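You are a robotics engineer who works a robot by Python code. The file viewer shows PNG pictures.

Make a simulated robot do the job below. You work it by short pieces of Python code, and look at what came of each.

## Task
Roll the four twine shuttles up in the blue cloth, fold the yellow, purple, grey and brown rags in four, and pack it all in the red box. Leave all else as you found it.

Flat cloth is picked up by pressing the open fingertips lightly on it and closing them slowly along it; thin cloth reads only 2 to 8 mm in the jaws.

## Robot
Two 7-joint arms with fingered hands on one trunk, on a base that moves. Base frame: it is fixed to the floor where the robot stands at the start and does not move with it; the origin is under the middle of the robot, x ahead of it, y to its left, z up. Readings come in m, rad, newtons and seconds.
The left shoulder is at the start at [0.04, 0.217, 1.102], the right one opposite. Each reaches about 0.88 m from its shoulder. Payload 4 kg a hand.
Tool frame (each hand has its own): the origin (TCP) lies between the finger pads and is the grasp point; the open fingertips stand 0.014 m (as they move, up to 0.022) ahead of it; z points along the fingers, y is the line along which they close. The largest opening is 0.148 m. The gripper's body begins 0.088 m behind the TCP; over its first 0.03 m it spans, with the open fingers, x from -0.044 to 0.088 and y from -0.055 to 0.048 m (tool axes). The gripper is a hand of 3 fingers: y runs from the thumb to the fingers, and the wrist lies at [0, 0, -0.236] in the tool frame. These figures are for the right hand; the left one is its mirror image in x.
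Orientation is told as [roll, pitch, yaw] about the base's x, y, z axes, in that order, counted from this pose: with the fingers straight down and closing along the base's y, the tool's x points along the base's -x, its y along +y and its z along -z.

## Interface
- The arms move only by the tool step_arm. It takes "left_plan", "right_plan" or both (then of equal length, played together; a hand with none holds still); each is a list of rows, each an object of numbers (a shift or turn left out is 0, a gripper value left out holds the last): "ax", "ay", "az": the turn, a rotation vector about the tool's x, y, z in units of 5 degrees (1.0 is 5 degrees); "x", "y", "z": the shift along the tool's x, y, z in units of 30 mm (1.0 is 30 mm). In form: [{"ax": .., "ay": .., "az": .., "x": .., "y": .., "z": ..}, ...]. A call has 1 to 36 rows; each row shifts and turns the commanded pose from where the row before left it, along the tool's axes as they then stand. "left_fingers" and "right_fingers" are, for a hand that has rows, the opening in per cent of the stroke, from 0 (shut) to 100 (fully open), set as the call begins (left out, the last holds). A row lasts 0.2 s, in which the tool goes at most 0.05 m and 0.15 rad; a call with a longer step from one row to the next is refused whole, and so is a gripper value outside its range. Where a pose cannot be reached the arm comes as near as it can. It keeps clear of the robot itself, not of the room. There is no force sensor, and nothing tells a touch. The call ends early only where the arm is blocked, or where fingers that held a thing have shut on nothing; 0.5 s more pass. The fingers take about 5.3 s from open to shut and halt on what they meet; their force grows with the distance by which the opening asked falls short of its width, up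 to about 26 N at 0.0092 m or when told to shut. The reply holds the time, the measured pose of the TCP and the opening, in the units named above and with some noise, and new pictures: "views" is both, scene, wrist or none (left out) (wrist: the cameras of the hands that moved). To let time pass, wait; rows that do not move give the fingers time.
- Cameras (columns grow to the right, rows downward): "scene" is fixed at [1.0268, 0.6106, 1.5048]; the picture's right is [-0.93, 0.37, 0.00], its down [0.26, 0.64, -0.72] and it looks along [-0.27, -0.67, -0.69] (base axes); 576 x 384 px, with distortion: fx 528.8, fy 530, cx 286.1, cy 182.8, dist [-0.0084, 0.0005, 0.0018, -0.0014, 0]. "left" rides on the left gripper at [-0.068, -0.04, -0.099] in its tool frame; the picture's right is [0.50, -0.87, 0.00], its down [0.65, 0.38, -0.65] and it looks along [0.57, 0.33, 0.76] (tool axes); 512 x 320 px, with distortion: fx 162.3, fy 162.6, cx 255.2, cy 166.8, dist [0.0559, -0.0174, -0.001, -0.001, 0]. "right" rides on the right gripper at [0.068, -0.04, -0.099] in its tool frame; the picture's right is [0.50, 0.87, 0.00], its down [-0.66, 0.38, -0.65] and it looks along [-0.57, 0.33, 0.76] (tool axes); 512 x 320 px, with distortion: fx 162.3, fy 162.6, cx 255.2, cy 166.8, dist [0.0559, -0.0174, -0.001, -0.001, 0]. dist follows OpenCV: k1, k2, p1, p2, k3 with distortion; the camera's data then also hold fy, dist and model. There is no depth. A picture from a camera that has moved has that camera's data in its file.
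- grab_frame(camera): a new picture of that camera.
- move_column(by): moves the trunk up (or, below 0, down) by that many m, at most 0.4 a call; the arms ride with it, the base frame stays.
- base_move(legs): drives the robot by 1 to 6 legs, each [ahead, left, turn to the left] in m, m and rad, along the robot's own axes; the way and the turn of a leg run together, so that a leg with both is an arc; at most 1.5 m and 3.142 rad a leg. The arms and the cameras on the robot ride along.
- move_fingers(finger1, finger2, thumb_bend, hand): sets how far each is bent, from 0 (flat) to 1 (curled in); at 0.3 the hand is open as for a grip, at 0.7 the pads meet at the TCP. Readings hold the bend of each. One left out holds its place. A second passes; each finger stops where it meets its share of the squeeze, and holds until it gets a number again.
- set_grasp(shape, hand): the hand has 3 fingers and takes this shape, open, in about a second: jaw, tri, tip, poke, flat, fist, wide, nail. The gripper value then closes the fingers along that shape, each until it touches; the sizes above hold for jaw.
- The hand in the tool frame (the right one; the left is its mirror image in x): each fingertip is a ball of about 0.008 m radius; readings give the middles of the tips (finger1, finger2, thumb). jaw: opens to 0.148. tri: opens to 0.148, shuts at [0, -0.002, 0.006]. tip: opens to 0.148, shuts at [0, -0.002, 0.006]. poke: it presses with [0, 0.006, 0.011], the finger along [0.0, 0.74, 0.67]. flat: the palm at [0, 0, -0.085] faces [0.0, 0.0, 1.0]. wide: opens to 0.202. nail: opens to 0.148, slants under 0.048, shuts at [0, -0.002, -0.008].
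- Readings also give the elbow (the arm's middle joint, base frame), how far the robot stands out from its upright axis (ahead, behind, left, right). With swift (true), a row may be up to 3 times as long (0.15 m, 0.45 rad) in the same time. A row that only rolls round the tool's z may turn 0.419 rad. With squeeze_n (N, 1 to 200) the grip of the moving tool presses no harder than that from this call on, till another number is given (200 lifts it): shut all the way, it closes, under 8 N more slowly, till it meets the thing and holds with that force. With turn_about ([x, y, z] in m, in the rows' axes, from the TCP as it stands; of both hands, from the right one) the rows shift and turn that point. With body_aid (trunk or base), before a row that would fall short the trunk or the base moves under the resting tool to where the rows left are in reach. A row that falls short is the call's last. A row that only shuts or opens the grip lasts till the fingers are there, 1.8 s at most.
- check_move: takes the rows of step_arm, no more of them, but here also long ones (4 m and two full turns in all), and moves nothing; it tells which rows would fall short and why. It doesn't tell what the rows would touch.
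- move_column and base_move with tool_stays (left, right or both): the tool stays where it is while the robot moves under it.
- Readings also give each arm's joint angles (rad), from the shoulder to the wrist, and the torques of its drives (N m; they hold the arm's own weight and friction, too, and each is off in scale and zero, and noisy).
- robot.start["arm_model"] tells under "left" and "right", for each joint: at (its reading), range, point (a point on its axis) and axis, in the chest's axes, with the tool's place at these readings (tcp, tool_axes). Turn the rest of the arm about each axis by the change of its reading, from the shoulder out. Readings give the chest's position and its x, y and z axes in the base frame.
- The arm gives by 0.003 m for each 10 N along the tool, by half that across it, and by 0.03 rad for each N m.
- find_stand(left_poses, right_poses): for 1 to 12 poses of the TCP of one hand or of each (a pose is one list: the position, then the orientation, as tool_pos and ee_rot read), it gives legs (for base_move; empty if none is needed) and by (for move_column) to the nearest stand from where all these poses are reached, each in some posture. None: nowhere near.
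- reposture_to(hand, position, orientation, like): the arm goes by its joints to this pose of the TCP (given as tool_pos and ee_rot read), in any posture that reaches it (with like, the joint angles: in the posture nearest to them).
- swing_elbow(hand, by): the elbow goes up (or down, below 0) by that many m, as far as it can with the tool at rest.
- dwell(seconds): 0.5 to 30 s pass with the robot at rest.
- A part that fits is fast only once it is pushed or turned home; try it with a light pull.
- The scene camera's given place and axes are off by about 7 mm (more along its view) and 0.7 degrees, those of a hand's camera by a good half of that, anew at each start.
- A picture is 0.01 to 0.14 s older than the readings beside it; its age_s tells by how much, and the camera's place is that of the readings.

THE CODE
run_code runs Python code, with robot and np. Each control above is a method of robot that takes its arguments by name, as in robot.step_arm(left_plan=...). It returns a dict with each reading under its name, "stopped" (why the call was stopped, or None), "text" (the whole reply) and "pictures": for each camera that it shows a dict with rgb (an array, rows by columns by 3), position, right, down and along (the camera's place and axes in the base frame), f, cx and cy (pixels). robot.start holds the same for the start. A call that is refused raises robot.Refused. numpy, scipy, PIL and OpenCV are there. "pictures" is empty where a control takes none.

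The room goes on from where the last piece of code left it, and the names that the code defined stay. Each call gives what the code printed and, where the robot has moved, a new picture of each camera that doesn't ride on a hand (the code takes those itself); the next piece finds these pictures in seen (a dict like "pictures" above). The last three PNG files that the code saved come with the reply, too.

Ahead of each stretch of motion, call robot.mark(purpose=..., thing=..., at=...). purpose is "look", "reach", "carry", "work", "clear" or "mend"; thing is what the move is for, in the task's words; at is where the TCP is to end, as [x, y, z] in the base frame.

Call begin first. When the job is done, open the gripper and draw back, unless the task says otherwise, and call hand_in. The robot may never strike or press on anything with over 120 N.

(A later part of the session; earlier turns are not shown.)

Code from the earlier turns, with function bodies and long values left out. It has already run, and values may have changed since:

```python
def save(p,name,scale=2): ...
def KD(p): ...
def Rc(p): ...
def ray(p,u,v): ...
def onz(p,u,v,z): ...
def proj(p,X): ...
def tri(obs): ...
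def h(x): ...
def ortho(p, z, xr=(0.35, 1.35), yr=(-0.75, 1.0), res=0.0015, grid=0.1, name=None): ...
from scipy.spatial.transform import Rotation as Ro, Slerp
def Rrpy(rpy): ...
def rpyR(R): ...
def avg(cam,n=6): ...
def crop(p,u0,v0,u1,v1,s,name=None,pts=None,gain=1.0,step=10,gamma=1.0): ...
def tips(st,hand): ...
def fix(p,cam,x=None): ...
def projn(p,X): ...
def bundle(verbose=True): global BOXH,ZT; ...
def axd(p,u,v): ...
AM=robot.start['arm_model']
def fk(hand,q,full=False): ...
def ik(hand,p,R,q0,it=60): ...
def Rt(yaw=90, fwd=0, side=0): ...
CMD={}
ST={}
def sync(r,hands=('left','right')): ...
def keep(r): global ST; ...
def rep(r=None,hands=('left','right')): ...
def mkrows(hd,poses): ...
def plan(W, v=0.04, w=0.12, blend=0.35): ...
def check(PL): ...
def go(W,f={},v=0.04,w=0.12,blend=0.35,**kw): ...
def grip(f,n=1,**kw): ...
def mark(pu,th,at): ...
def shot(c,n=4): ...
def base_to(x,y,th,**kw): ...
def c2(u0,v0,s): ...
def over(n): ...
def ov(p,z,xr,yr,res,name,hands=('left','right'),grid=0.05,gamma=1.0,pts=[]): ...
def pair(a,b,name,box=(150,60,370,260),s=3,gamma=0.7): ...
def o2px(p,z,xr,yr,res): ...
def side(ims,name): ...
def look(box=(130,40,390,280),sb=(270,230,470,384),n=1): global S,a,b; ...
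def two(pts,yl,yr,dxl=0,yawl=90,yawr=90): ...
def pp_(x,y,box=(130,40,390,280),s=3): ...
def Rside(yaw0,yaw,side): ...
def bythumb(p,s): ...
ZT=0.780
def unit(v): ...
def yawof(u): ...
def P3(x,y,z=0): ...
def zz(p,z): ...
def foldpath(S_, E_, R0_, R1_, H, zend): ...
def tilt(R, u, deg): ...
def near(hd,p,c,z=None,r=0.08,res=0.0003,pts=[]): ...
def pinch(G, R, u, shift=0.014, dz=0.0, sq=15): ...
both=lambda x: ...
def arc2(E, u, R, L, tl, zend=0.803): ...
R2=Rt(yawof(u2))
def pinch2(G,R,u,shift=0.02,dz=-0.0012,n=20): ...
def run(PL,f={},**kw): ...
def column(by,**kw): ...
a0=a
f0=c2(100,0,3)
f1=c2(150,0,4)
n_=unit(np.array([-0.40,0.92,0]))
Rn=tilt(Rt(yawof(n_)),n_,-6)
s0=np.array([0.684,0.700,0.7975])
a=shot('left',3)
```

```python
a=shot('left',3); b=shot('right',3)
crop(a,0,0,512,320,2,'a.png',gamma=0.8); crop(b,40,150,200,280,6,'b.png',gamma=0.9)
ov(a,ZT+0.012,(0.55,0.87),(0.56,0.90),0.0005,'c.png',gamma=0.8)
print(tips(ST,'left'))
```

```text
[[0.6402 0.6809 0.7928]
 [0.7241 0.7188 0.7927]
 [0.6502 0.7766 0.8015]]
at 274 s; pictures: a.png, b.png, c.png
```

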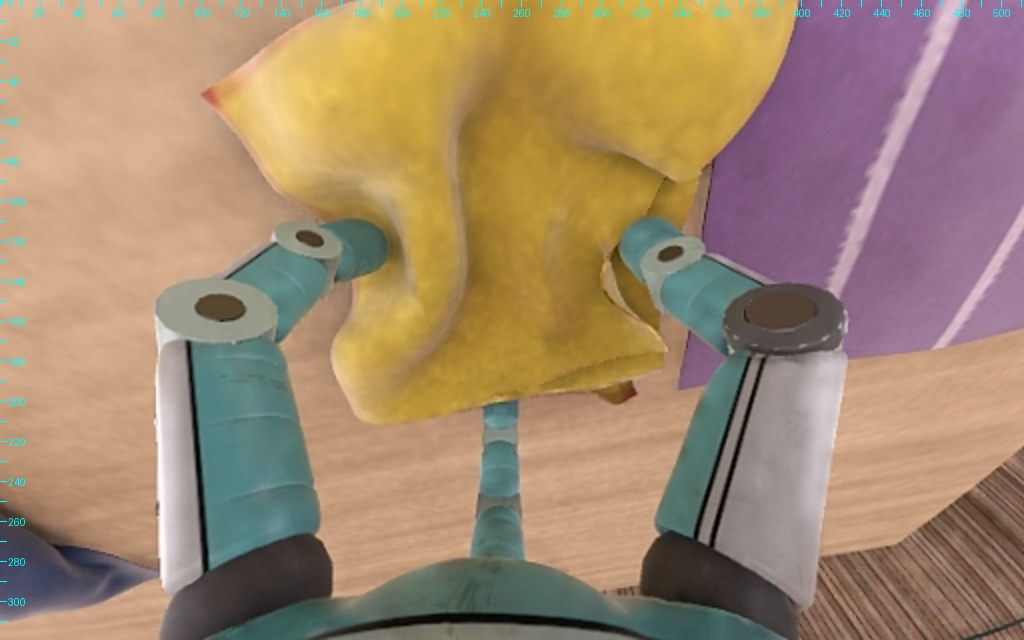

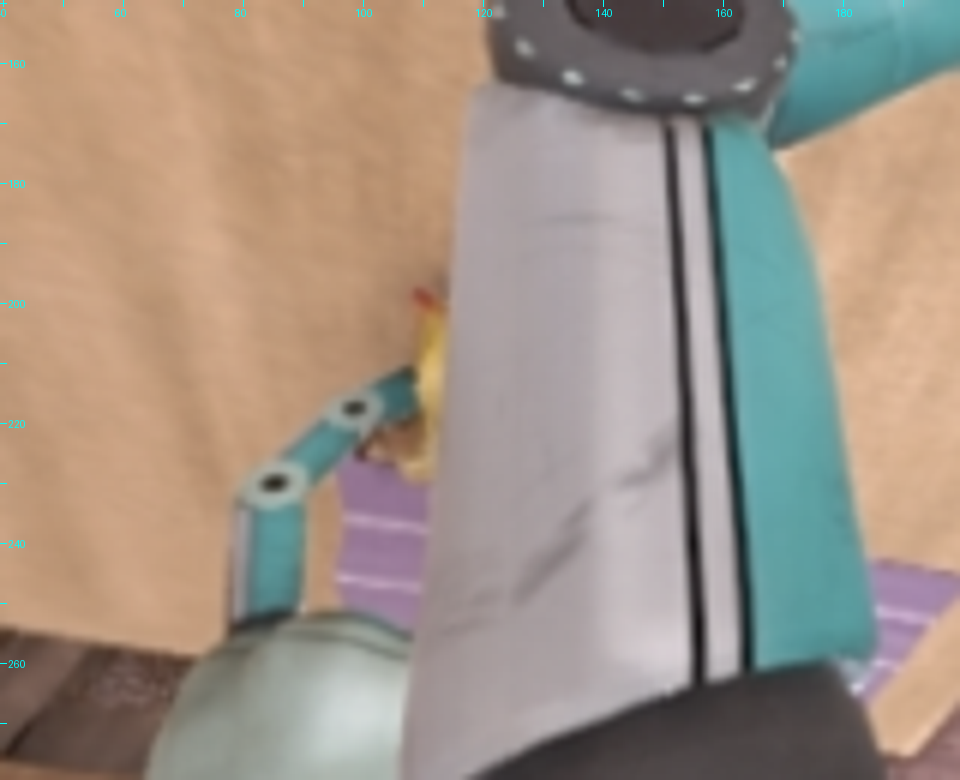

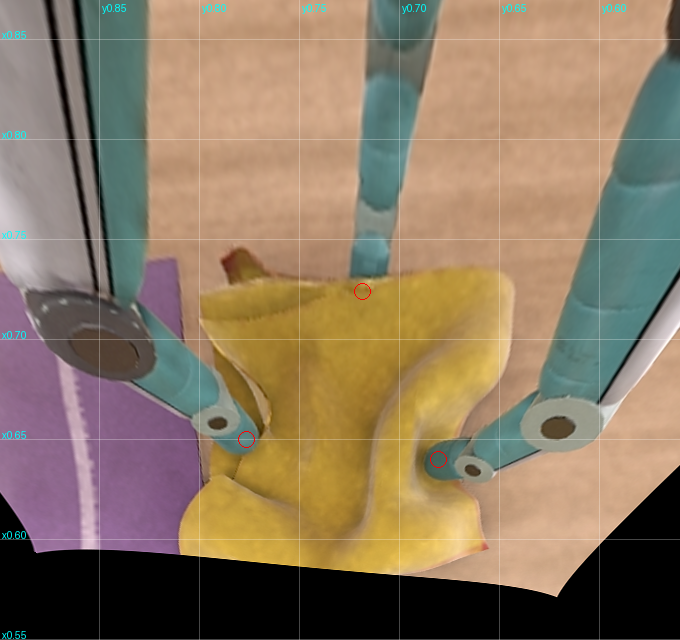

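```python
mark('clear','yellow rag',[0.64,0.71,0.88])
p0=CMD['left'][0].copy()
go({'left':[(zz(p0+[0.002,0,0],0.835),Rn),(np.array([0.635,0.705,0.885]),R2)]},{'left':66},v=[0.012,0.025],w=0.1)
rep(hands=['left'])
a=shot('left',3)
crop(a,130,0,470,240,4,'a.png',gamma=0.9)
ov(a,ZT+0.010,(0.52,0.84),(0.56,0.90),0.0005,'c.png',gamma=0.8)
```

```text
t 276.5 stopped: None base [0.1519, 0.6089, 0.069] chest [0.1591, 0.6093, 1.0568]
left [0.6357 0.7034 0.882 ] [   0.1    0.  -176.6] w 0.0969 err mm [ 0.7 -1.6 -3. ] deg [-0.1 -0.  -0. ]
   tips [[-0.049, 0.0275, 0.0063], [0.0487, 0.0277, 0.0057], [0.0002, -0.0566, 0.006]] bend [0.44, 0.44, 0.44]
   q [1.653, 0.379, -1.484, 1.71, -2.176, 2.058, 2.208] tq [14.13, 0.63, 7.62, -0.19, 0.09, 0.02, 0.04] elbow [0.521, 0.96, 1.089]
at 277 s; pictures: scene, a.png, c.png
```

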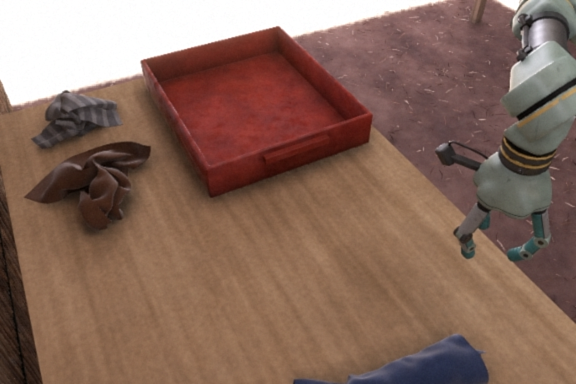

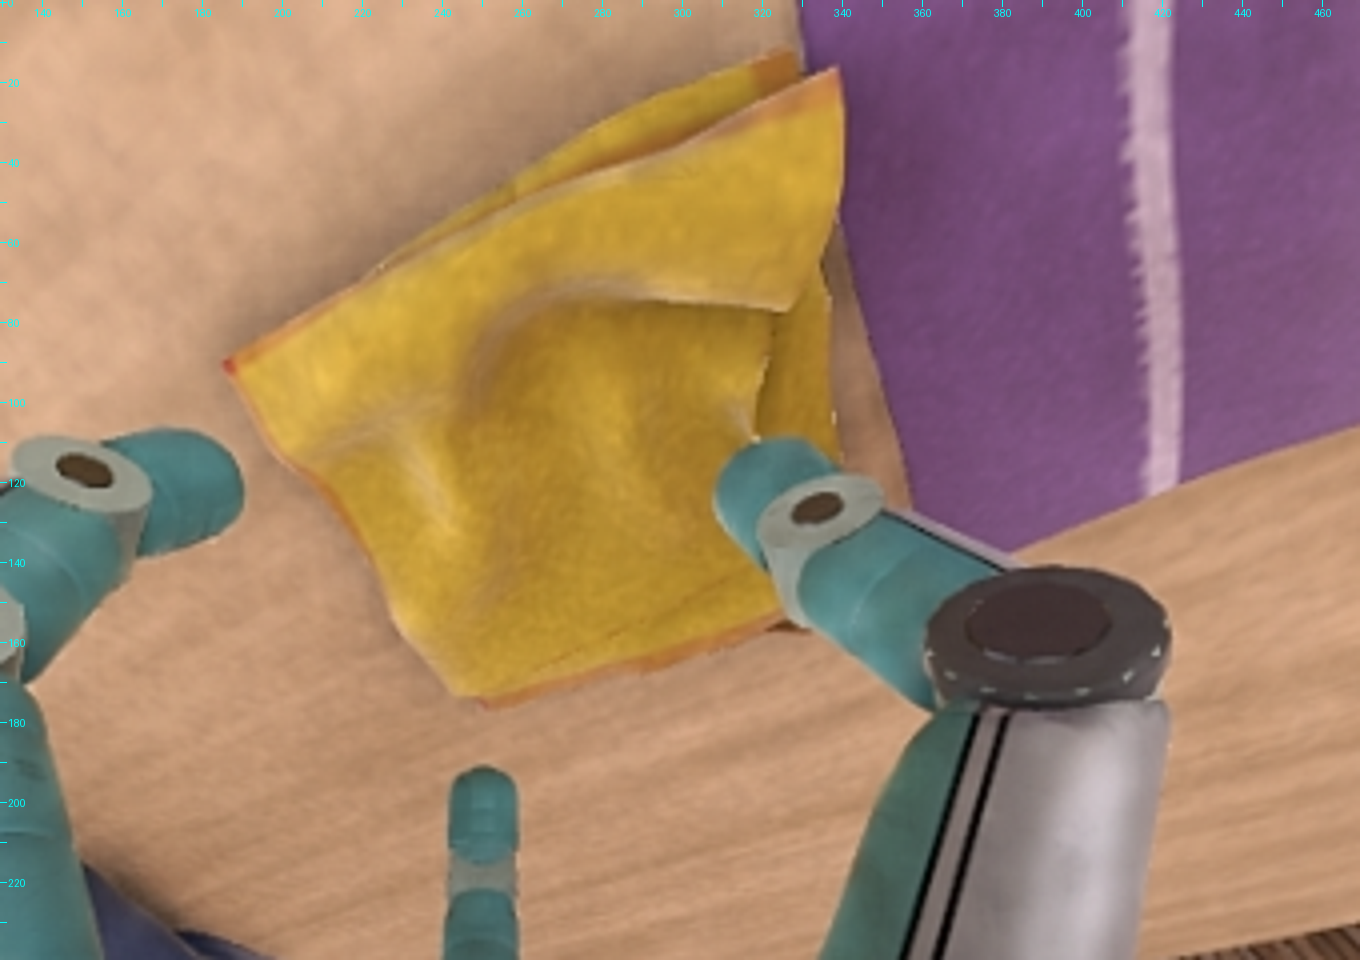

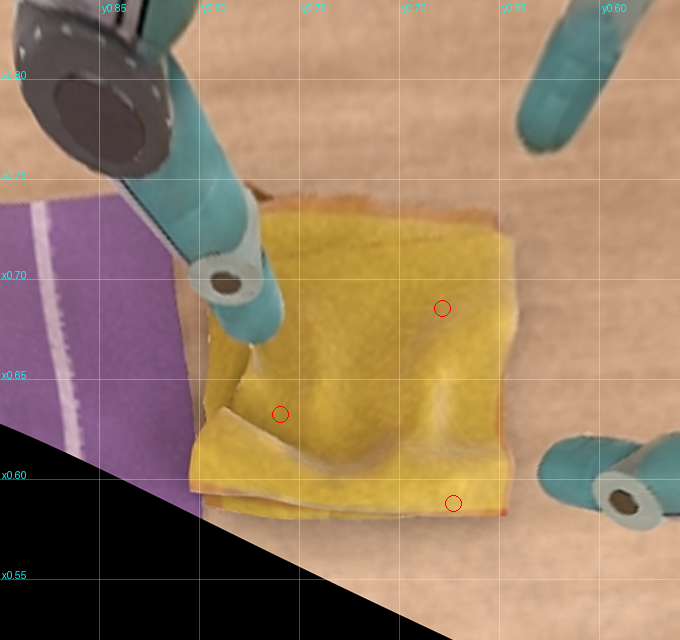

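```python
mark('carry','yellow rag',[0.665,0.585,0.799])
go({'left':[(np.array([0.660,0.706,0.82]),R2),(np.array([0.660,0.706,0.7992]),R2)]},v=[0.025,0.006])
rep(hands=['left'])
go({'left':[(np.array([0.668,0.586,0.7992]),R2)]},v=0.014)
rep(hands=['left'])
a=shot('left',3)
crop(a,60,0,470,240,3,'a.png',gamma=0.9)
```

```text
t 278.3 stopped: None base [0.1519, 0.6089, 0.069] chest [0.1588, 0.6093, 1.0568]
left [0.6605 0.7038 0.7986] [   0.2    0.1 -176.5] w 0.0969 err mm [ 0.5 -2.2 -0.6] deg [-0.2 -0.1  0. ]
   tips [[-0.049, 0.0275, 0.0063], [0.0487, 0.0277, 0.0057], [0.0002, -0.0566, 0.006]] bend [0.44, 0.44, 0.44]
   q [1.503, 0.358, -1.536, 1.614, -2.257, 1.922, 2.197] tq [12.87, -0.36, 6.42, -0.39, -0.03, -0.08, 0.02] elbow [0.524, 0.952, 1.035]
t 280.6 stopped: None base [0.1519, 0.6089, 0.069] chest [0.1587, 0.6087, 1.0568]
left [0.669  0.5838 0.7984] [   0.3    0.2 -176.5] w 0.098 err mm [ 1.  -2.2 -0.8] deg [-0.3 -0.2  0.1]
   tips [[-0.0491, 0.0283, 0.0057], [0.0488, 0.0292, 0.0056], [0.0002, -0.0566, 0.006]] bend [0.43, 0.44, 0.44]
   q [1.506, 0.044, -1.538, 1.353, -2.267, 1.922, 2.251] tq [12.46, -0.5, 5.86, 0.12, 0.11, -0.15, 0.11] elbow [0.546, 0.84, 1.035]
at 281 s; pictures: scene, a.png
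```

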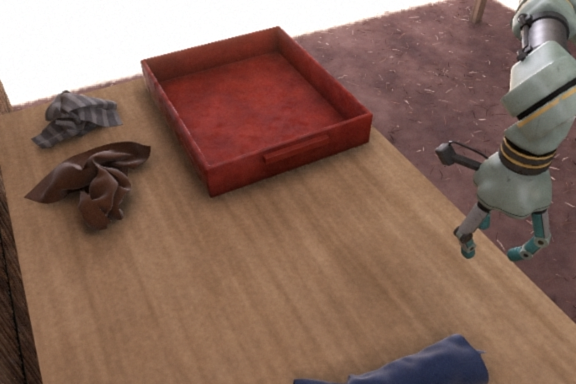

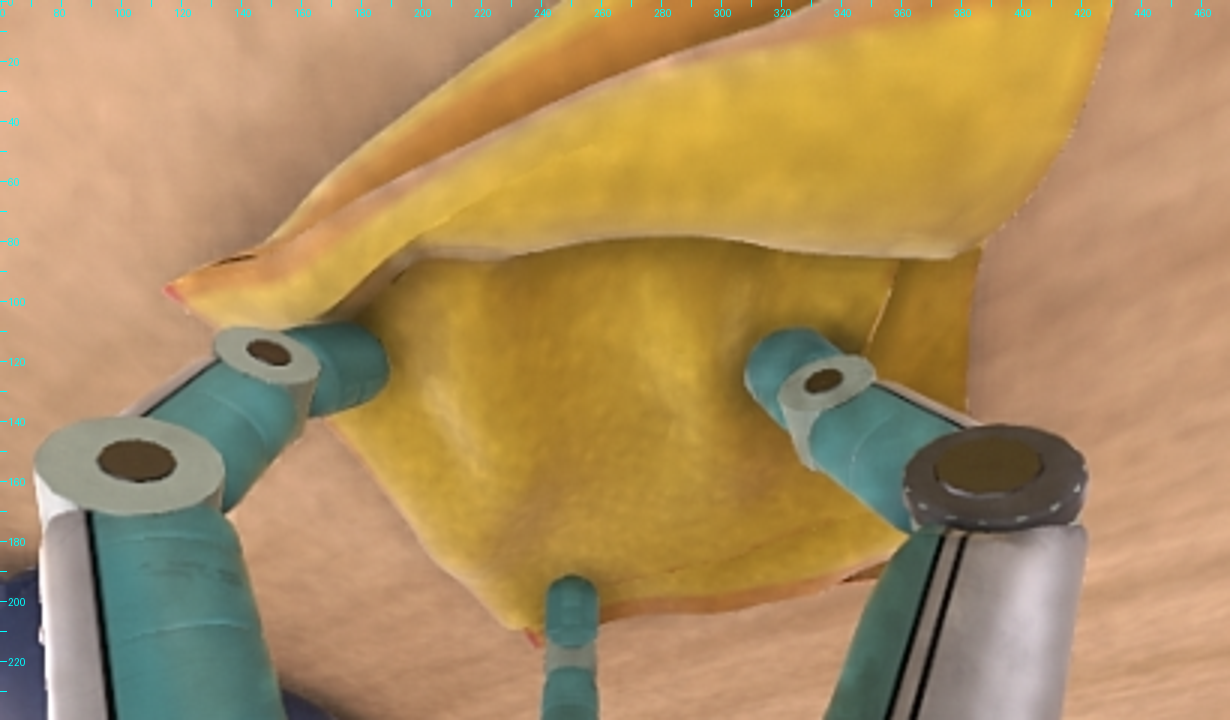

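```python
mark('clear','yellow rag',[0.56,0.72,0.92])
p0=CMD['left'][0].copy()
go({'left':[(zz(p0,0.835),R2),(np.array([0.63,0.63,0.895]),Rt(165))]},{'left':60},v=[0.015,0.03],w=0.12)
a=shot('left',3); ov(a,ZT+0.010,(0.52,0.84),(0.44,0.78),0.0005,'c.png',gamma=0.8)
go({'left':[(np.array([0.52,0.76,0.915]),Rt(94))]},{'left':34},v=0.035,w=0.14)
rep(); print(ST['stands out'],ST['trunk travel left (down, up)'])
a=shot('left',3); b=shot('right',3)
crop(a,0,0,512,320,2,'a.png',gamma=0.7); crop(b,0,0,512,320,2,'b.png',gamma=0.7)
```

```text
STOPPED clock: 281.6
left_tool_pos: [0.6656, 0.5872, 0.8327]
left_ee_rot: [0.002, 0.002, -3.098]
left_gripper_width: 0.0868
left_shape: jaw
left_bend: [0.47, 0.47, 0.46]
left_fingertips: [[-0.0442, 0.0252, 0.0056], [0.0434, 0.0258, 0.0058], [-0.0002, -0.0514, 0.0064]]
left_joint angles: [1.557, 0.054, -1.506, 1.377, -2.257, 1.991, 2.211]
left_joint torques: [15.19, 1.09, 7.36, -0.69, 0.06, 0.04, 0.05]
left_elbow: [0.546, 0.843, 1.055]
right_tool_pos: [0.5789, 0.2785, 0.9289]
right_ee_rot: [-0.003, -0.002, 1.637]
right_gripper_width: 0.0522
right_shape: jaw
right_bend: [0.56, 0.56, 0.56]
right_fingertips: [[0.0303, 0.0167, 0.0064], [-0.0301, 0.0171, 0.0059], [-0.0002, -0.0355, 0.0064]]
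right_joint angles: [2.311, 1.138, -2.143, 2.026, -1.862, 1.871, 0.204]
right_joint torques: [10.52, -6.57, 6.73, -0.74, 0.11, -0.04, -0.04]
right_elbow: [0.372, 0.086, 1.165]
left joints allow a turn about the tool's z of: [5.236, -1.047]
trunk travel left (down, up): [-0.228, 0.278]
robot x, y, heading: [0.1519, 0.6089, 0.069]
stands out: [0.58, 0.28, 0.28, 0.62]
chest position: [0.1591, 0.6088, 1.0574]
chest axes: [[0.9977, 0.0672, -0.0042], [-0.0672, 0.9977, 0.0018], [0.0043, -0.0015, 1.0]]
stopped in row 3 (left hand): the held thing left the tool; the commanded pose is now the measured one
Traceback (most recent call last):
  File "code94", line 3, in <module>
    go({'left':[(zz(p0,0.835),R2),(np.array([0.63,0.63,0.895]),Rt(165))]},{'left':60},v=[0.015,0.03],w=0.12)
    ~~^^^^^^^^^^^^^^^^^^^^^^^^^^^^^^^^^^^^^^^^^^^^^^^^^^^^^^^^^^^^^^^^^^^^^^^^^^^^^^^^^^^^^^^^^^^^^^^^^^^^^^
  File "code9", line 57, in go
    def go(W,f={},v=0.04,w=0.12,blend=0.35,**kw): return run(plan(W,v,w,blend),f,**kw)
                                                         ~~~^^^^^^^^^^^^^^^^^^^^^^^^^^
  File "code73", line 14, in run
    print('STOPPED',r['text']); sync(r,PL.keys()); raise RuntimeError('stopped')
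                                                   ^^^^^^^^^^^^^^^^^^^^^^^^^^^^^
RuntimeError: stopped
at 282 s; pictures: scene
```

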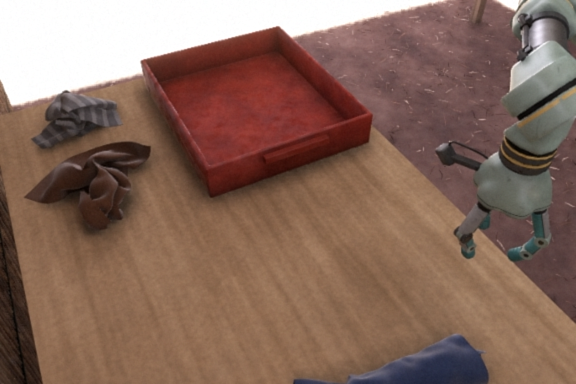

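```python
go({'left':[(np.array([0.63,0.63,0.895]),Rt(165))]},v=0.03,w=0.12)
a=shot('left',3); ov(a,ZT+0.010,(0.52,0.84),(0.44,0.78),0.0005,'c.png',gamma=0.8)
go({'left':[(np.array([0.52,0.76,0.915]),Rt(94))]},{'left':34},v=0.035,w=0.14)
rep(); print(ST['stands out'],ST['trunk travel left (down, up)'])
a=shot('left',3); b=shot('right',3)
crop(a,0,0,512,320,2,'a.png',gamma=0.7); crop(b,0,0,512,320,2,'b.png',gamma=0.7)
```

```text
t 285.1 stopped: None base [0.1519, 0.6089, 0.069] chest [0.1586, 0.6098, 1.0574]
left [0.5196 0.7606 0.9149] [-0.1  0.3 93.9] w 0.049 err mm [-0.4  0.6 -0.1] deg [-0.3 -0.1 -0.1]
   tips [[-0.0276, 0.0155, 0.0061], [0.0288, 0.0157, 0.006], [-0.0006, -0.0335, 0.0058]] bend [0.57, 0.56, 0.57]
   q [1.824, 0.623, -1.539, 2.199, -1.932, 1.937, 0.955] tq [11.83, 0.42, 6.43, -1.06, 0.01, -0.02, 0.12] elbow [0.47, 1.038, 1.138]
right [0.5791 0.2785 0.9288] [-0.1 -0.2 93.8] w 0.0522 err mm [ 0.2 -0.3 -0.2] deg [ 0.1  0.  -0. ]
   tips [[0.0303, 0.0167, 0.0064], [-0.0301, 0.0171, 0.0059], [-0.0002, -0.0355, 0.0064]] bend [0.56, 0.56, 0.56]
   q [2.309, 1.138, -2.145, 2.023, -1.862, 1.869, 0.201] tq [10.59, -7.23, 6.69, -0.56, 0.05, -0.02, 0.0] elbow [0.371, 0.086, 1.165]
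[0.47, 0.28, 0.47, 0.62] [-0.228, 0.278]
at 285 s; pictures: scene, c.png, a.png, b.png
```

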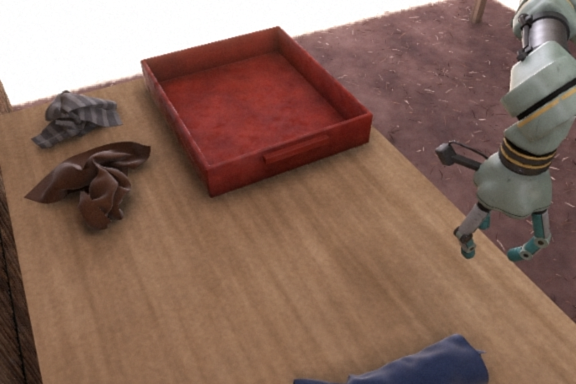

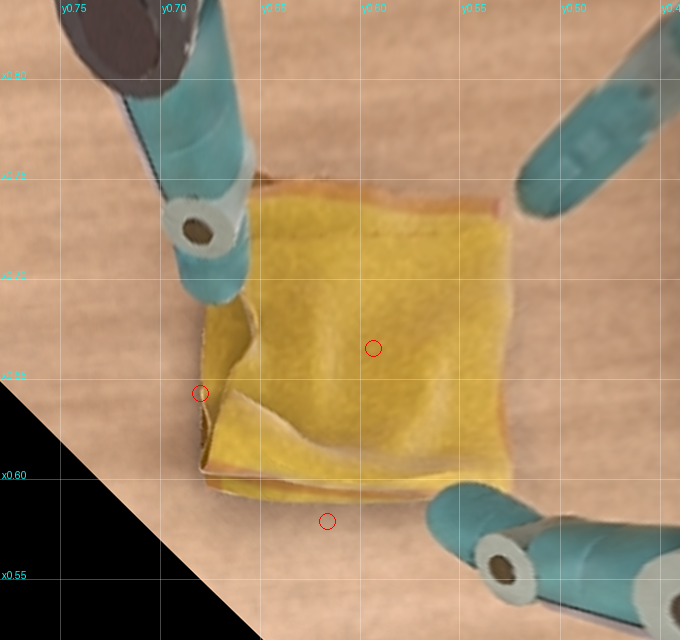

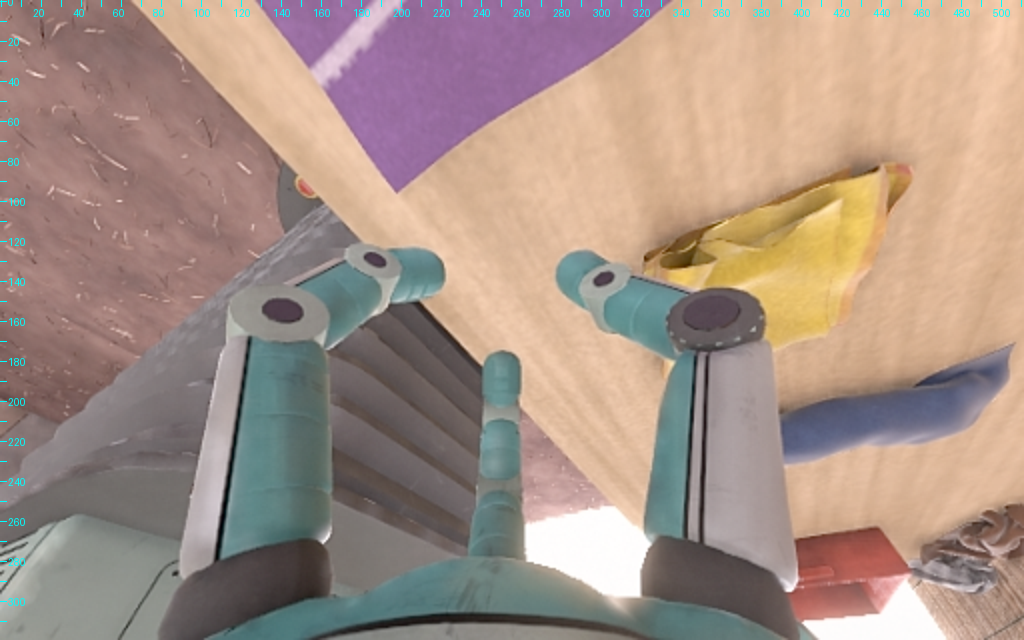

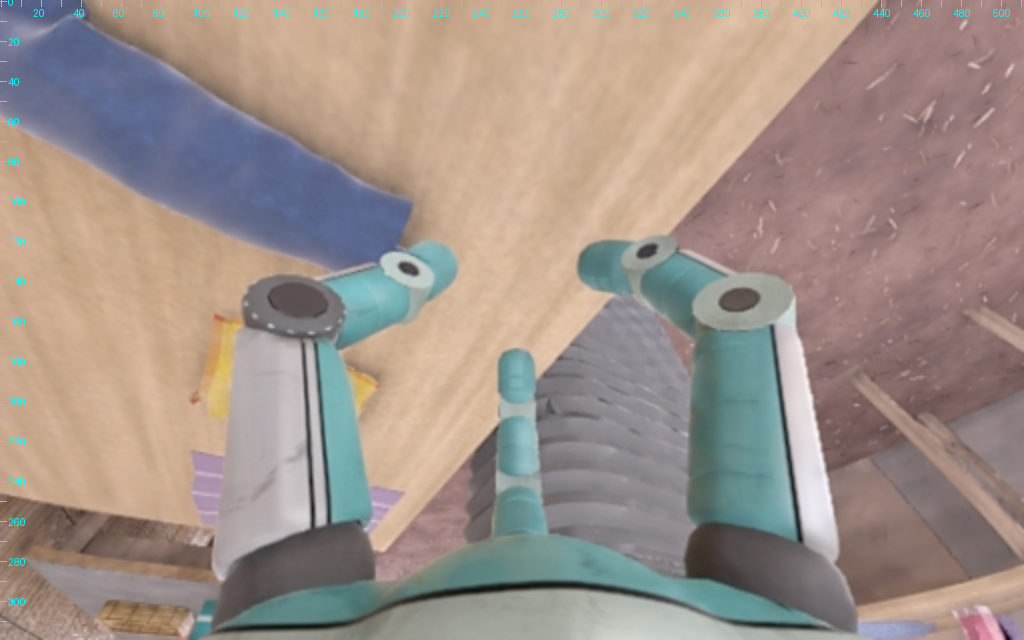

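```python
print(onz(a,198.3,96,ZT+0.001), onz(a,135,0,ZT+0.001), onz(a,337,0,ZT+0.001), onz(a,66,0,ZT), onz(a,200,148,ZT))
ov(a,ZT+0.001,(0.3,0.8),(0.55,1.05),0.0006,'c.png',gamma=0.8)
```

```text
[0.4548 0.7947 0.781 ] [0.4568 0.8916 0.781 ] [0.6358 0.8074 0.781 ] [0.3953 0.9214 0.78  ] [0.4019 0.7248 0.78  ]
at 285 s; pictures: c.png
```

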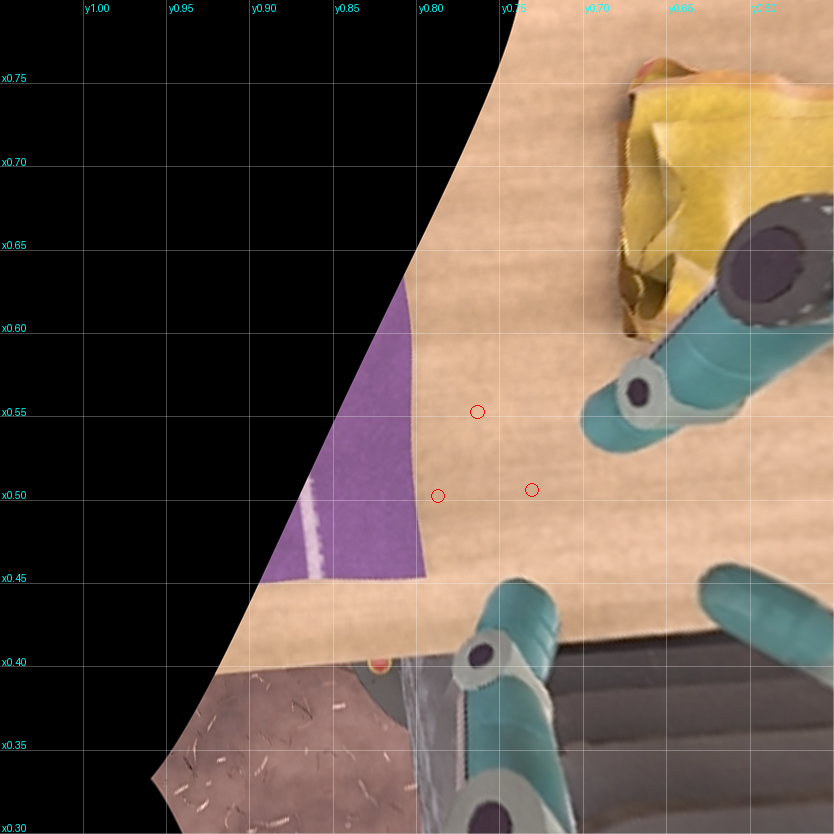

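```python
def reach(hd,poses,base,cz,q0=None):
    bx,by,bh=base; Rb=Ro.from_euler('z',bh).as_matrix(); o=np.array([bx,by,cz])+Rb@[0.007,0,0]
    q=np.array(q0 if q0 is not None else ST[hd+'_joint angles']); out=[]
    rg=np.array(AM[hd]['range'])
    for p,R in poses:
        q,e=ik(hd,Rb.T@(np.array(p)-o),Rb.T@R,q); m=np.minimum(q-rg[:,0],rg[:,1]-q)
        out.append('%d:j%d %.2f'%(round(e*1000),m.argmin()+1,m.min()))
    return out
up=unit(np.array([1,0.07,0])); Rp=Rt(yawof(up))
PR=[(P3(0.46,0.822,0.86) if 0 else np.array([0.46,0.822,0.86]),Rp),(np.array([0.46,0.822,0.792]),Rp),(np.array([0.55,0.83,0.90]),Rp),(np.array([0.72,0.84,0.803]),tilt(Rp,up,12))]
PLf=[(np.array([0.44,1.06,0.86]),Rp),(np.array([0.44,1.06,0.792]),Rp),(np.array([0.53,1.068,0.90]),Rp),(np.array([0.70,1.078,0.803]),tilt(Rp,up,12))]
for bs in [(0.125,0.92,0.08),(0.11,0.92,0.08)]:
  for cz in [1.057,1.08,1.10]:
    print(bs,cz,reach('right',PR,bs,cz),reach('left',PLf,bs,cz))
```

```text
(0.125, 0.92, 0.08) 1.057 ['0:j4 0.12', '0:j4 0.11', '0:j4 0.47', '0:j3 0.46'] ['0:j4 0.13', '0:j4 0.12', '0:j4 0.47', '0:j2 0.61']
(0.125, 0.92, 0.08) 1.08 ['0:j4 0.11', '0:j4 0.12', '0:j4 0.45', '0:j3 0.46'] ['0:j4 0.12', '0:j4 0.13', '0:j4 0.46', '0:j2 0.61']
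(0.125, 0.92, 0.08) 1.1 ['0:j4 0.11', '0:j4 0.14', '0:j4 0.44', '0:j3 0.46'] ['0:j4 0.12', '0:j4 0.15', '0:j4 0.45', '0:j2 0.60']
(0.11, 0.92, 0.08) 1.057 ['0:j4 0.17', '0:j4 0.16', '0:j4 0.52', '0:j3 0.45'] ['0:j4 0.18', '0:j4 0.18', '0:j4 0.53', '0:j2 0.55']
(0.11, 0.92, 0.08) 1.08 ['0:j4 0.16', '0:j4 0.17', '0:j4 0.51', '0:j3 0.45'] ['0:j4 0.17', '0:j4 0.19', '0:j4 0.52', '0:j2 0.55']
(0.11, 0.92, 0.08) 1.1 ['0:j4 0.16', '0:j4 0.19', '0:j4 0.50', '0:j3 0.45'] ['0:j4 0.17', '0:j4 0.20', '0:j4 0.51', '0:j2 0.54']
at 285 s; pictures: none, as the robot has not moved
```

```python
mark('reach','purple rag',[0.44,1.06,0.792])
r=base_to(0.115,0.92,0.08); rep(); print(r['text'][-300:])
a=shot('left',3); b0=shot('right',3)
go({'right':[(np.array([0.50,0.825,0.915]),Rp)]},v=0.04)
b=shot('right',3)
crop(a,0,0,512,320,2,'a.png',gamma=0.7)
side([ov(a,ZT+0.001,(0.35,0.8),(0.72,1.17),0.0006,None,gamma=0.8),ov(b,ZT+0.001,(0.35,0.8),(0.72,1.17),0.0006,None,gamma=0.8)],'b.png')
ov(b0,ZT+0.001,(0.35,0.8),(0.72,1.17),0.0006,'c.png',gamma=0.8)
```

```text
t 287.4 stopped: None base [0.119, 0.9231, 0.075] chest [0.1228, 0.9204, 1.0574]
left [0.4829 1.0735 0.9152] [ 0.  -0.2 94.3] w 0.049 err mm [0. 0. 0.] deg [0. 0. 0.]
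   tips [[-0.0276, 0.0155, 0.0061], [0.0288, 0.0157, 0.006], [-0.0006, -0.0335, 0.0058]] bend [0.57, 0.56, 0.57]
   q [1.826, 0.618, -1.541, 2.196, -1.932, 1.941, 0.953] tq [11.66, 0.64, 6.52, -1.05, -0.02, 0.03, 0.05] elbow [0.432, 1.351, 1.139]
right [0.5455 0.5921 0.9279] [-0.1 -0.3 94.2] w 0.0522 err mm [0. 0. 0.] deg [0. 0. 0.]
   tips [[0.0303, 0.0167, 0.0064], [-0.0301, 0.0171, 0.0059], [-0.0002, -0.0355, 0.0064]] bend [0.56, 0.56, 0.56]
   q [2.309, 1.138, -2.145, 2.025, -1.862, 1.871, 0.201] tq [11.15, -7.67, 7.14, -0.42, 0.21, -0.02, 0.02] elbow [0.339, 0.4, 1.165]
.02, 0.02]
right_elbow: [0.339, 0.4, 1.165]
trunk travel left (down, up): [-0.228, 0.278]
robot x, y, heading: [0.119, 0.9231, 0.075]
stands out: [0.47, 0.28, 0.46, 0.62]
chest position: [0.1228, 0.9204, 1.0574]
chest axes: [[0.9973, 0.074, -0.0039], [-0.074, 0.9973, 0.0031], [0.0041, -0.0028, 1.0]]
at 290 s; pictures: scene, a.png, b.png, c.png
```

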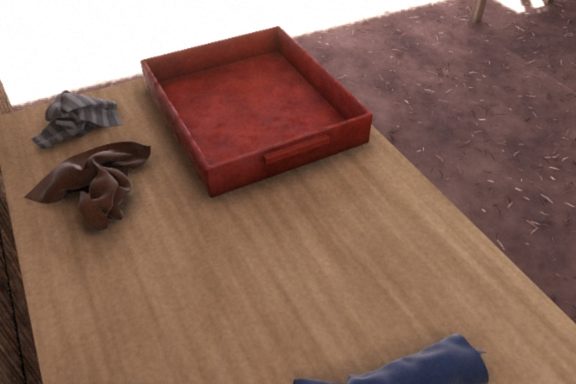

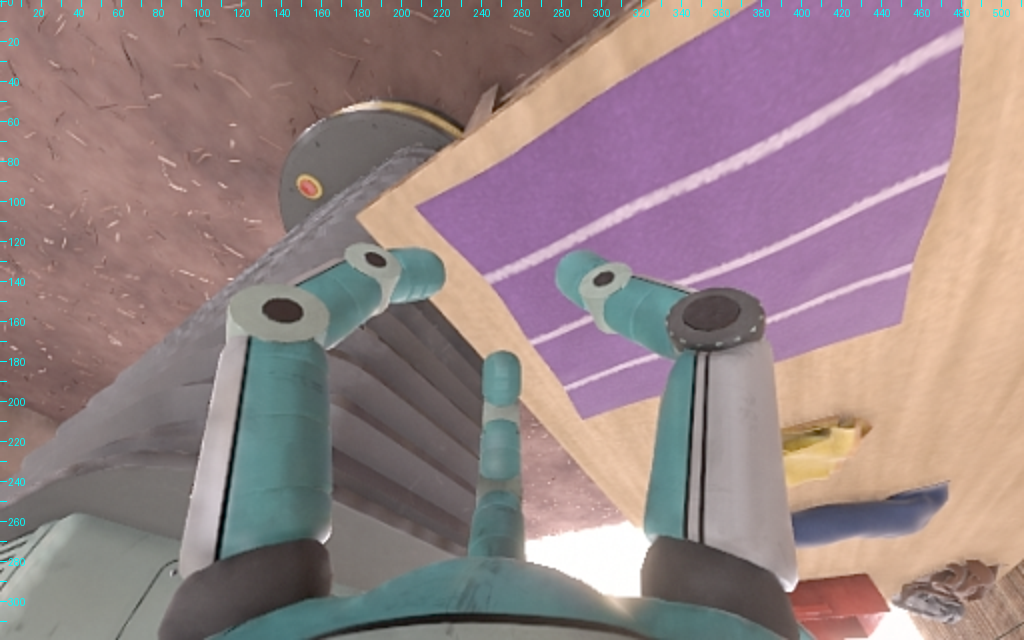

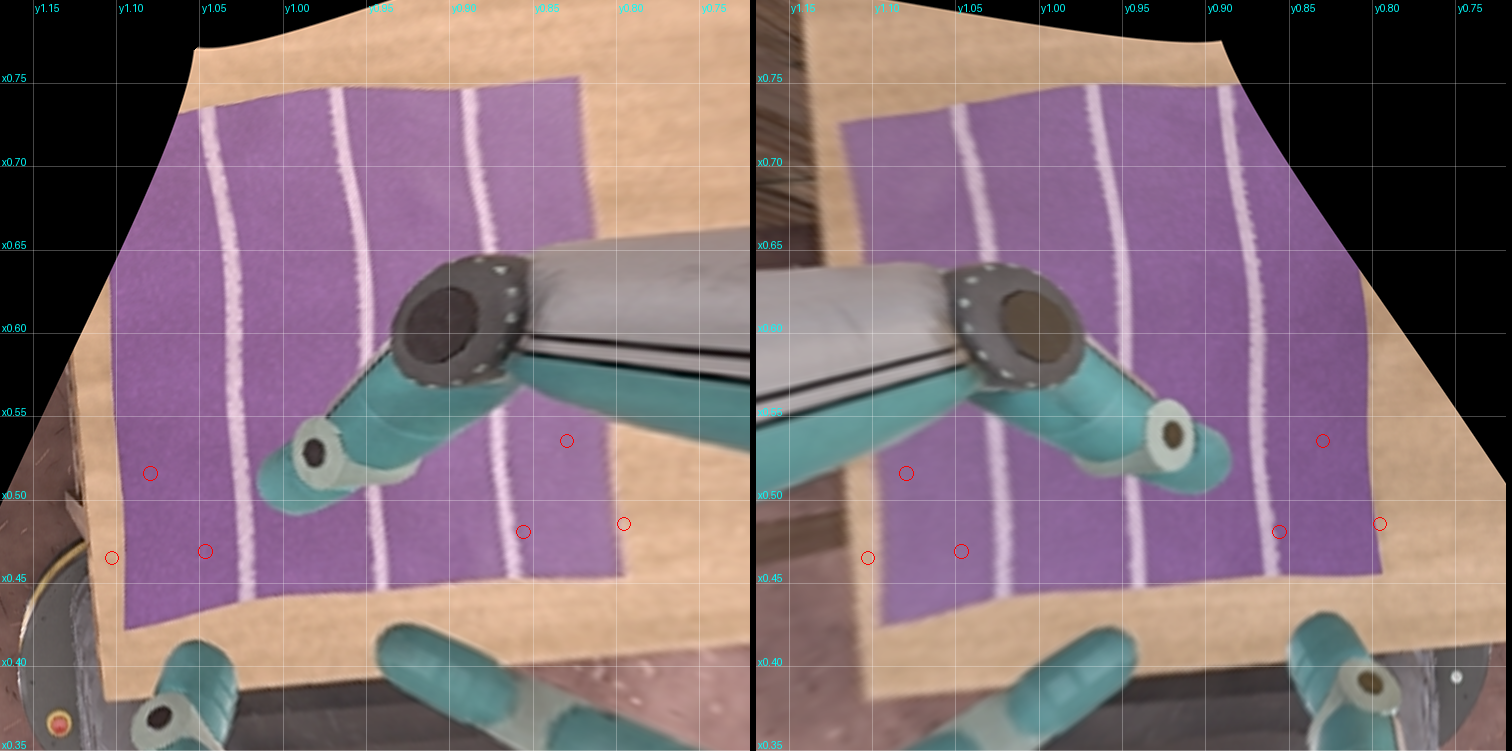

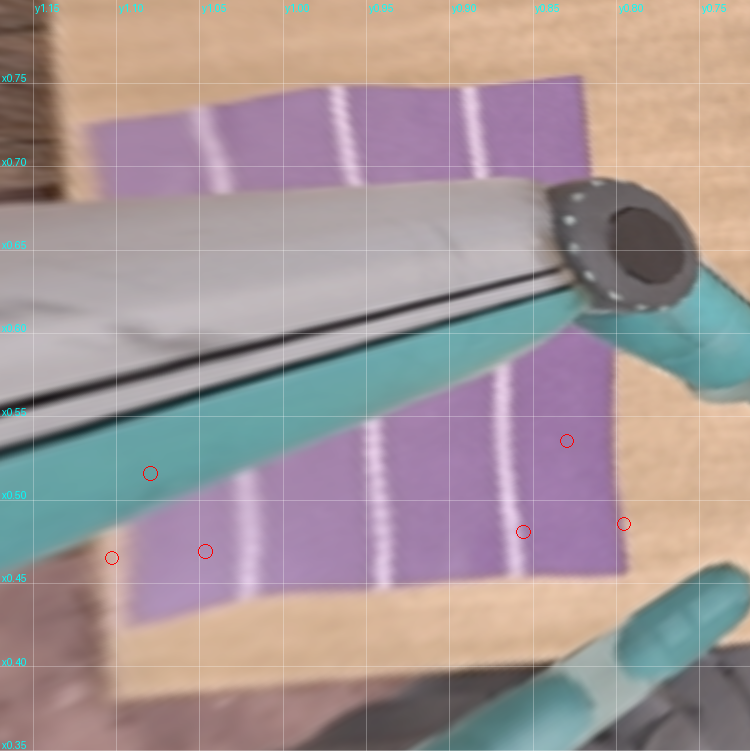

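```python
def dirv(deg): return np.array([np.cos(np.radians(deg)),np.sin(np.radians(deg)),0])
U={'left':dirv(9),'right':dirv(3)}
G={'left':np.array([0.438,1.064,0]),'right':np.array([0.462,0.826,0])}
RR={hd:tilt(Rt(yawof(U[hd])),U[hd],1.5) for hd in G}
ZZ={'left':0.7915,'right':0.792}
go({hd:[(zz(G[hd]+0.004*U[hd],0.83),RR[hd]),(zz(G[hd],ZZ[hd]+0.009),RR[hd]),(zz(G[hd],ZZ[hd]),RR[hd])] for hd in G},{'left':34,'right':34},v=[0.03,0.015,0.004])
rep()
a=shot('left',3); b=shot('right',3)
side([near('left',a,G['left']),near('right',b,G['right'])],'a.png'); pair(a,b,'b.png',box=(150,60,370,240))
```

```text
t 292.0 stopped: None base [0.1191, 0.9233, 0.075] chest [0.1217, 0.9236, 1.058]
left [0.4385 1.0665 0.7951] [ 0.8  0.4 99.1] w 0.0508 err mm [0.5 2.5 3.6] deg [-0.3 -0.8  0.1]
   tips [[-0.0279, 0.0169, 0.0066], [0.0288, 0.0157, 0.006], [0.0002, -0.0325, 0.0052]] bend [0.57, 0.56, 0.56]
   q [1.553, 0.6, -1.656, 2.377, -2.213, 1.819, 1.292] tq [8.75, -0.12, 3.51, 0.13, 0.02, 0.01, 0.16] elbow [0.446, 1.3469, 1.05]
right [0.4626 0.8279 0.7952] [ 0.6  0.1 93. ] w 0.0511 err mm [0.6 1.9 3.2] deg [-0.1 -0.9 -0. ]
   tips [[0.0291, 0.017, 0.006], [-0.0276, 0.0169, 0.0063], [-0.0003, -0.0329, 0.0043]] bend [0.56, 0.57, 0.56]
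   q [1.806, 0.55, -1.963, 2.358, -2.032, 1.471, 1.37] tq [11.39, -0.09, 3.92, 0.98, 0.46, -0.01, -0.13] elbow [0.506, 0.568, 1.124]
at 292 s; pictures: scene, a.png, b.png
```

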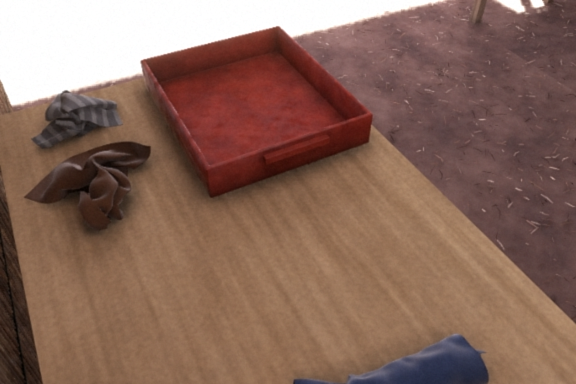

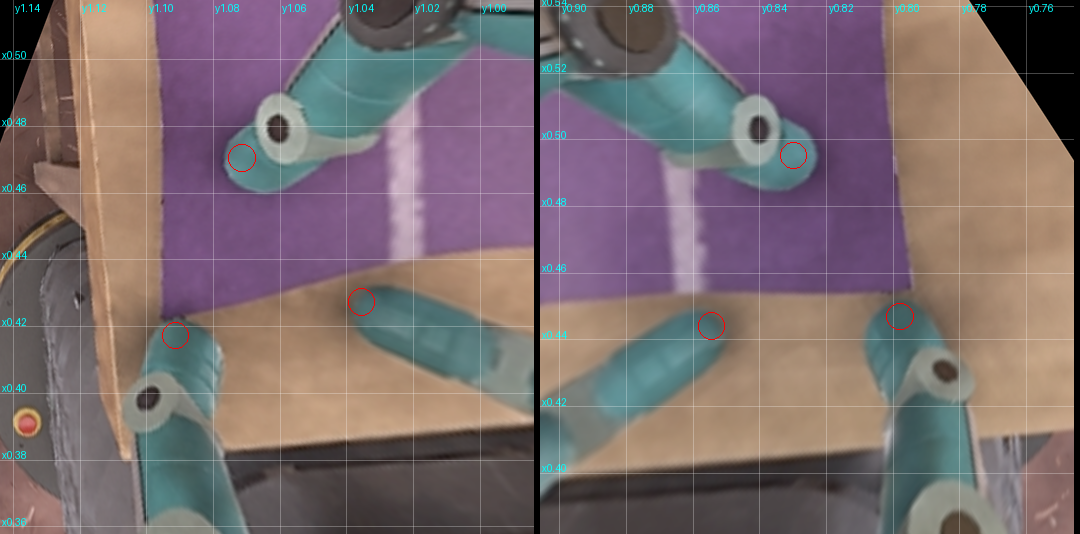

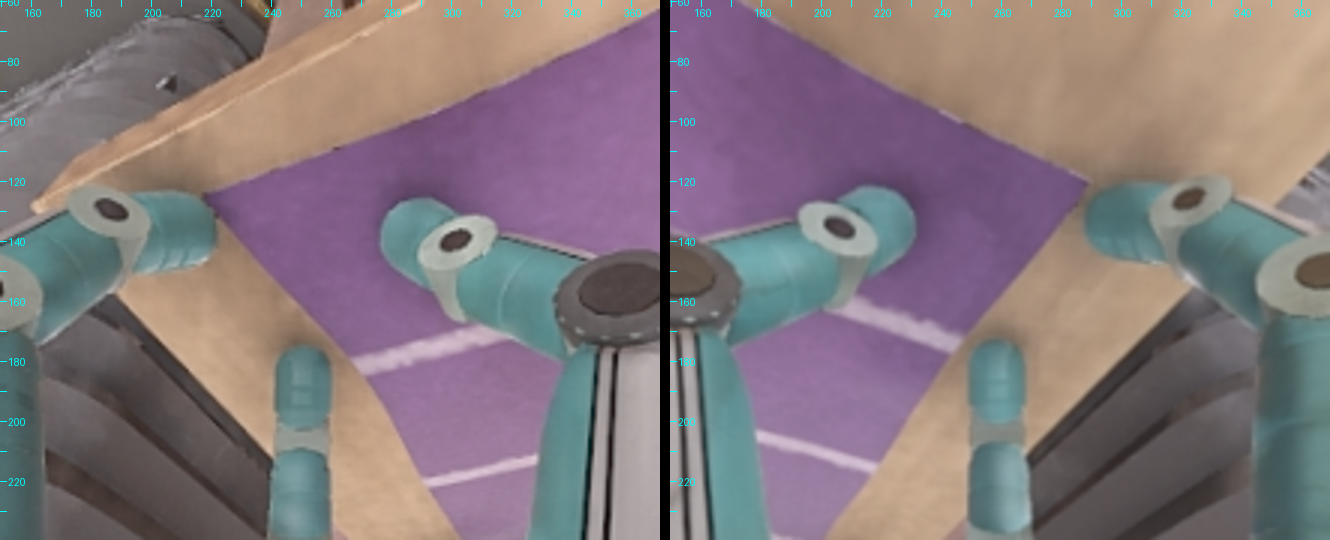

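```python
run(plan({hd:[(zz(G[hd]+0.008*U[hd],ZZ[hd]),RR[hd])] for hd in G},v=0.008/14),{hd:0 for hd in G},squeeze_n=6)
rep()
a=shot('left',3); b=shot('right',3)
side([near('left',a,G['left']),near('right',b,G['right'])],'a.png'); pair(a,b,'b.png',box=(170,80,350,220),s=4)
```

```text
t 298.0 stopped: None base [0.1191, 0.9233, 0.075] chest [0.1199, 0.9233, 1.0579]
left [0.4433 1.0674 0.7956] [ 1.6  0.3 98.9] w 0.014 err mm [-2.6  2.1  4.1] deg [-0.3  0.1 -0.1]
   tips [[-0.0051, 0.0006, 0.0063], [0.0049, -0.0014, 0.0064], [-0.0006, -0.0225, 0.0034]] bend [0.71, 0.71, 0.6]
   q [1.555, 0.606, -1.656, 2.344, -2.192, 1.813, 1.253] tq [9.03, 0.6, 3.95, -1.67, -1.03, -0.29, 0.08] elbow [0.445, 1.348, 1.051]
right [0.4679 0.8283 0.7963] [ 1.4  0.3 93. ] w 0.0 err mm [-2.1  1.9  4.3] deg [-0.3 -0.1 -0. ]
   tips [[0.0051, 0.0049, 0.0075], [-0.0064, 0.0062, 0.0067], [0.0001, -0.0099, 0.0067]] bend [0.7, 0.7, 0.69]
   q [1.808, 0.548, -1.962, 2.321, -2.002, 1.473, 1.326] tq [12.71, -0.61, 4.0, -0.46, -0.88, -0.31, -0.01] elbow [0.506, 0.568, 1.124]
at 298 s; pictures: scene, a.png, b.png
```

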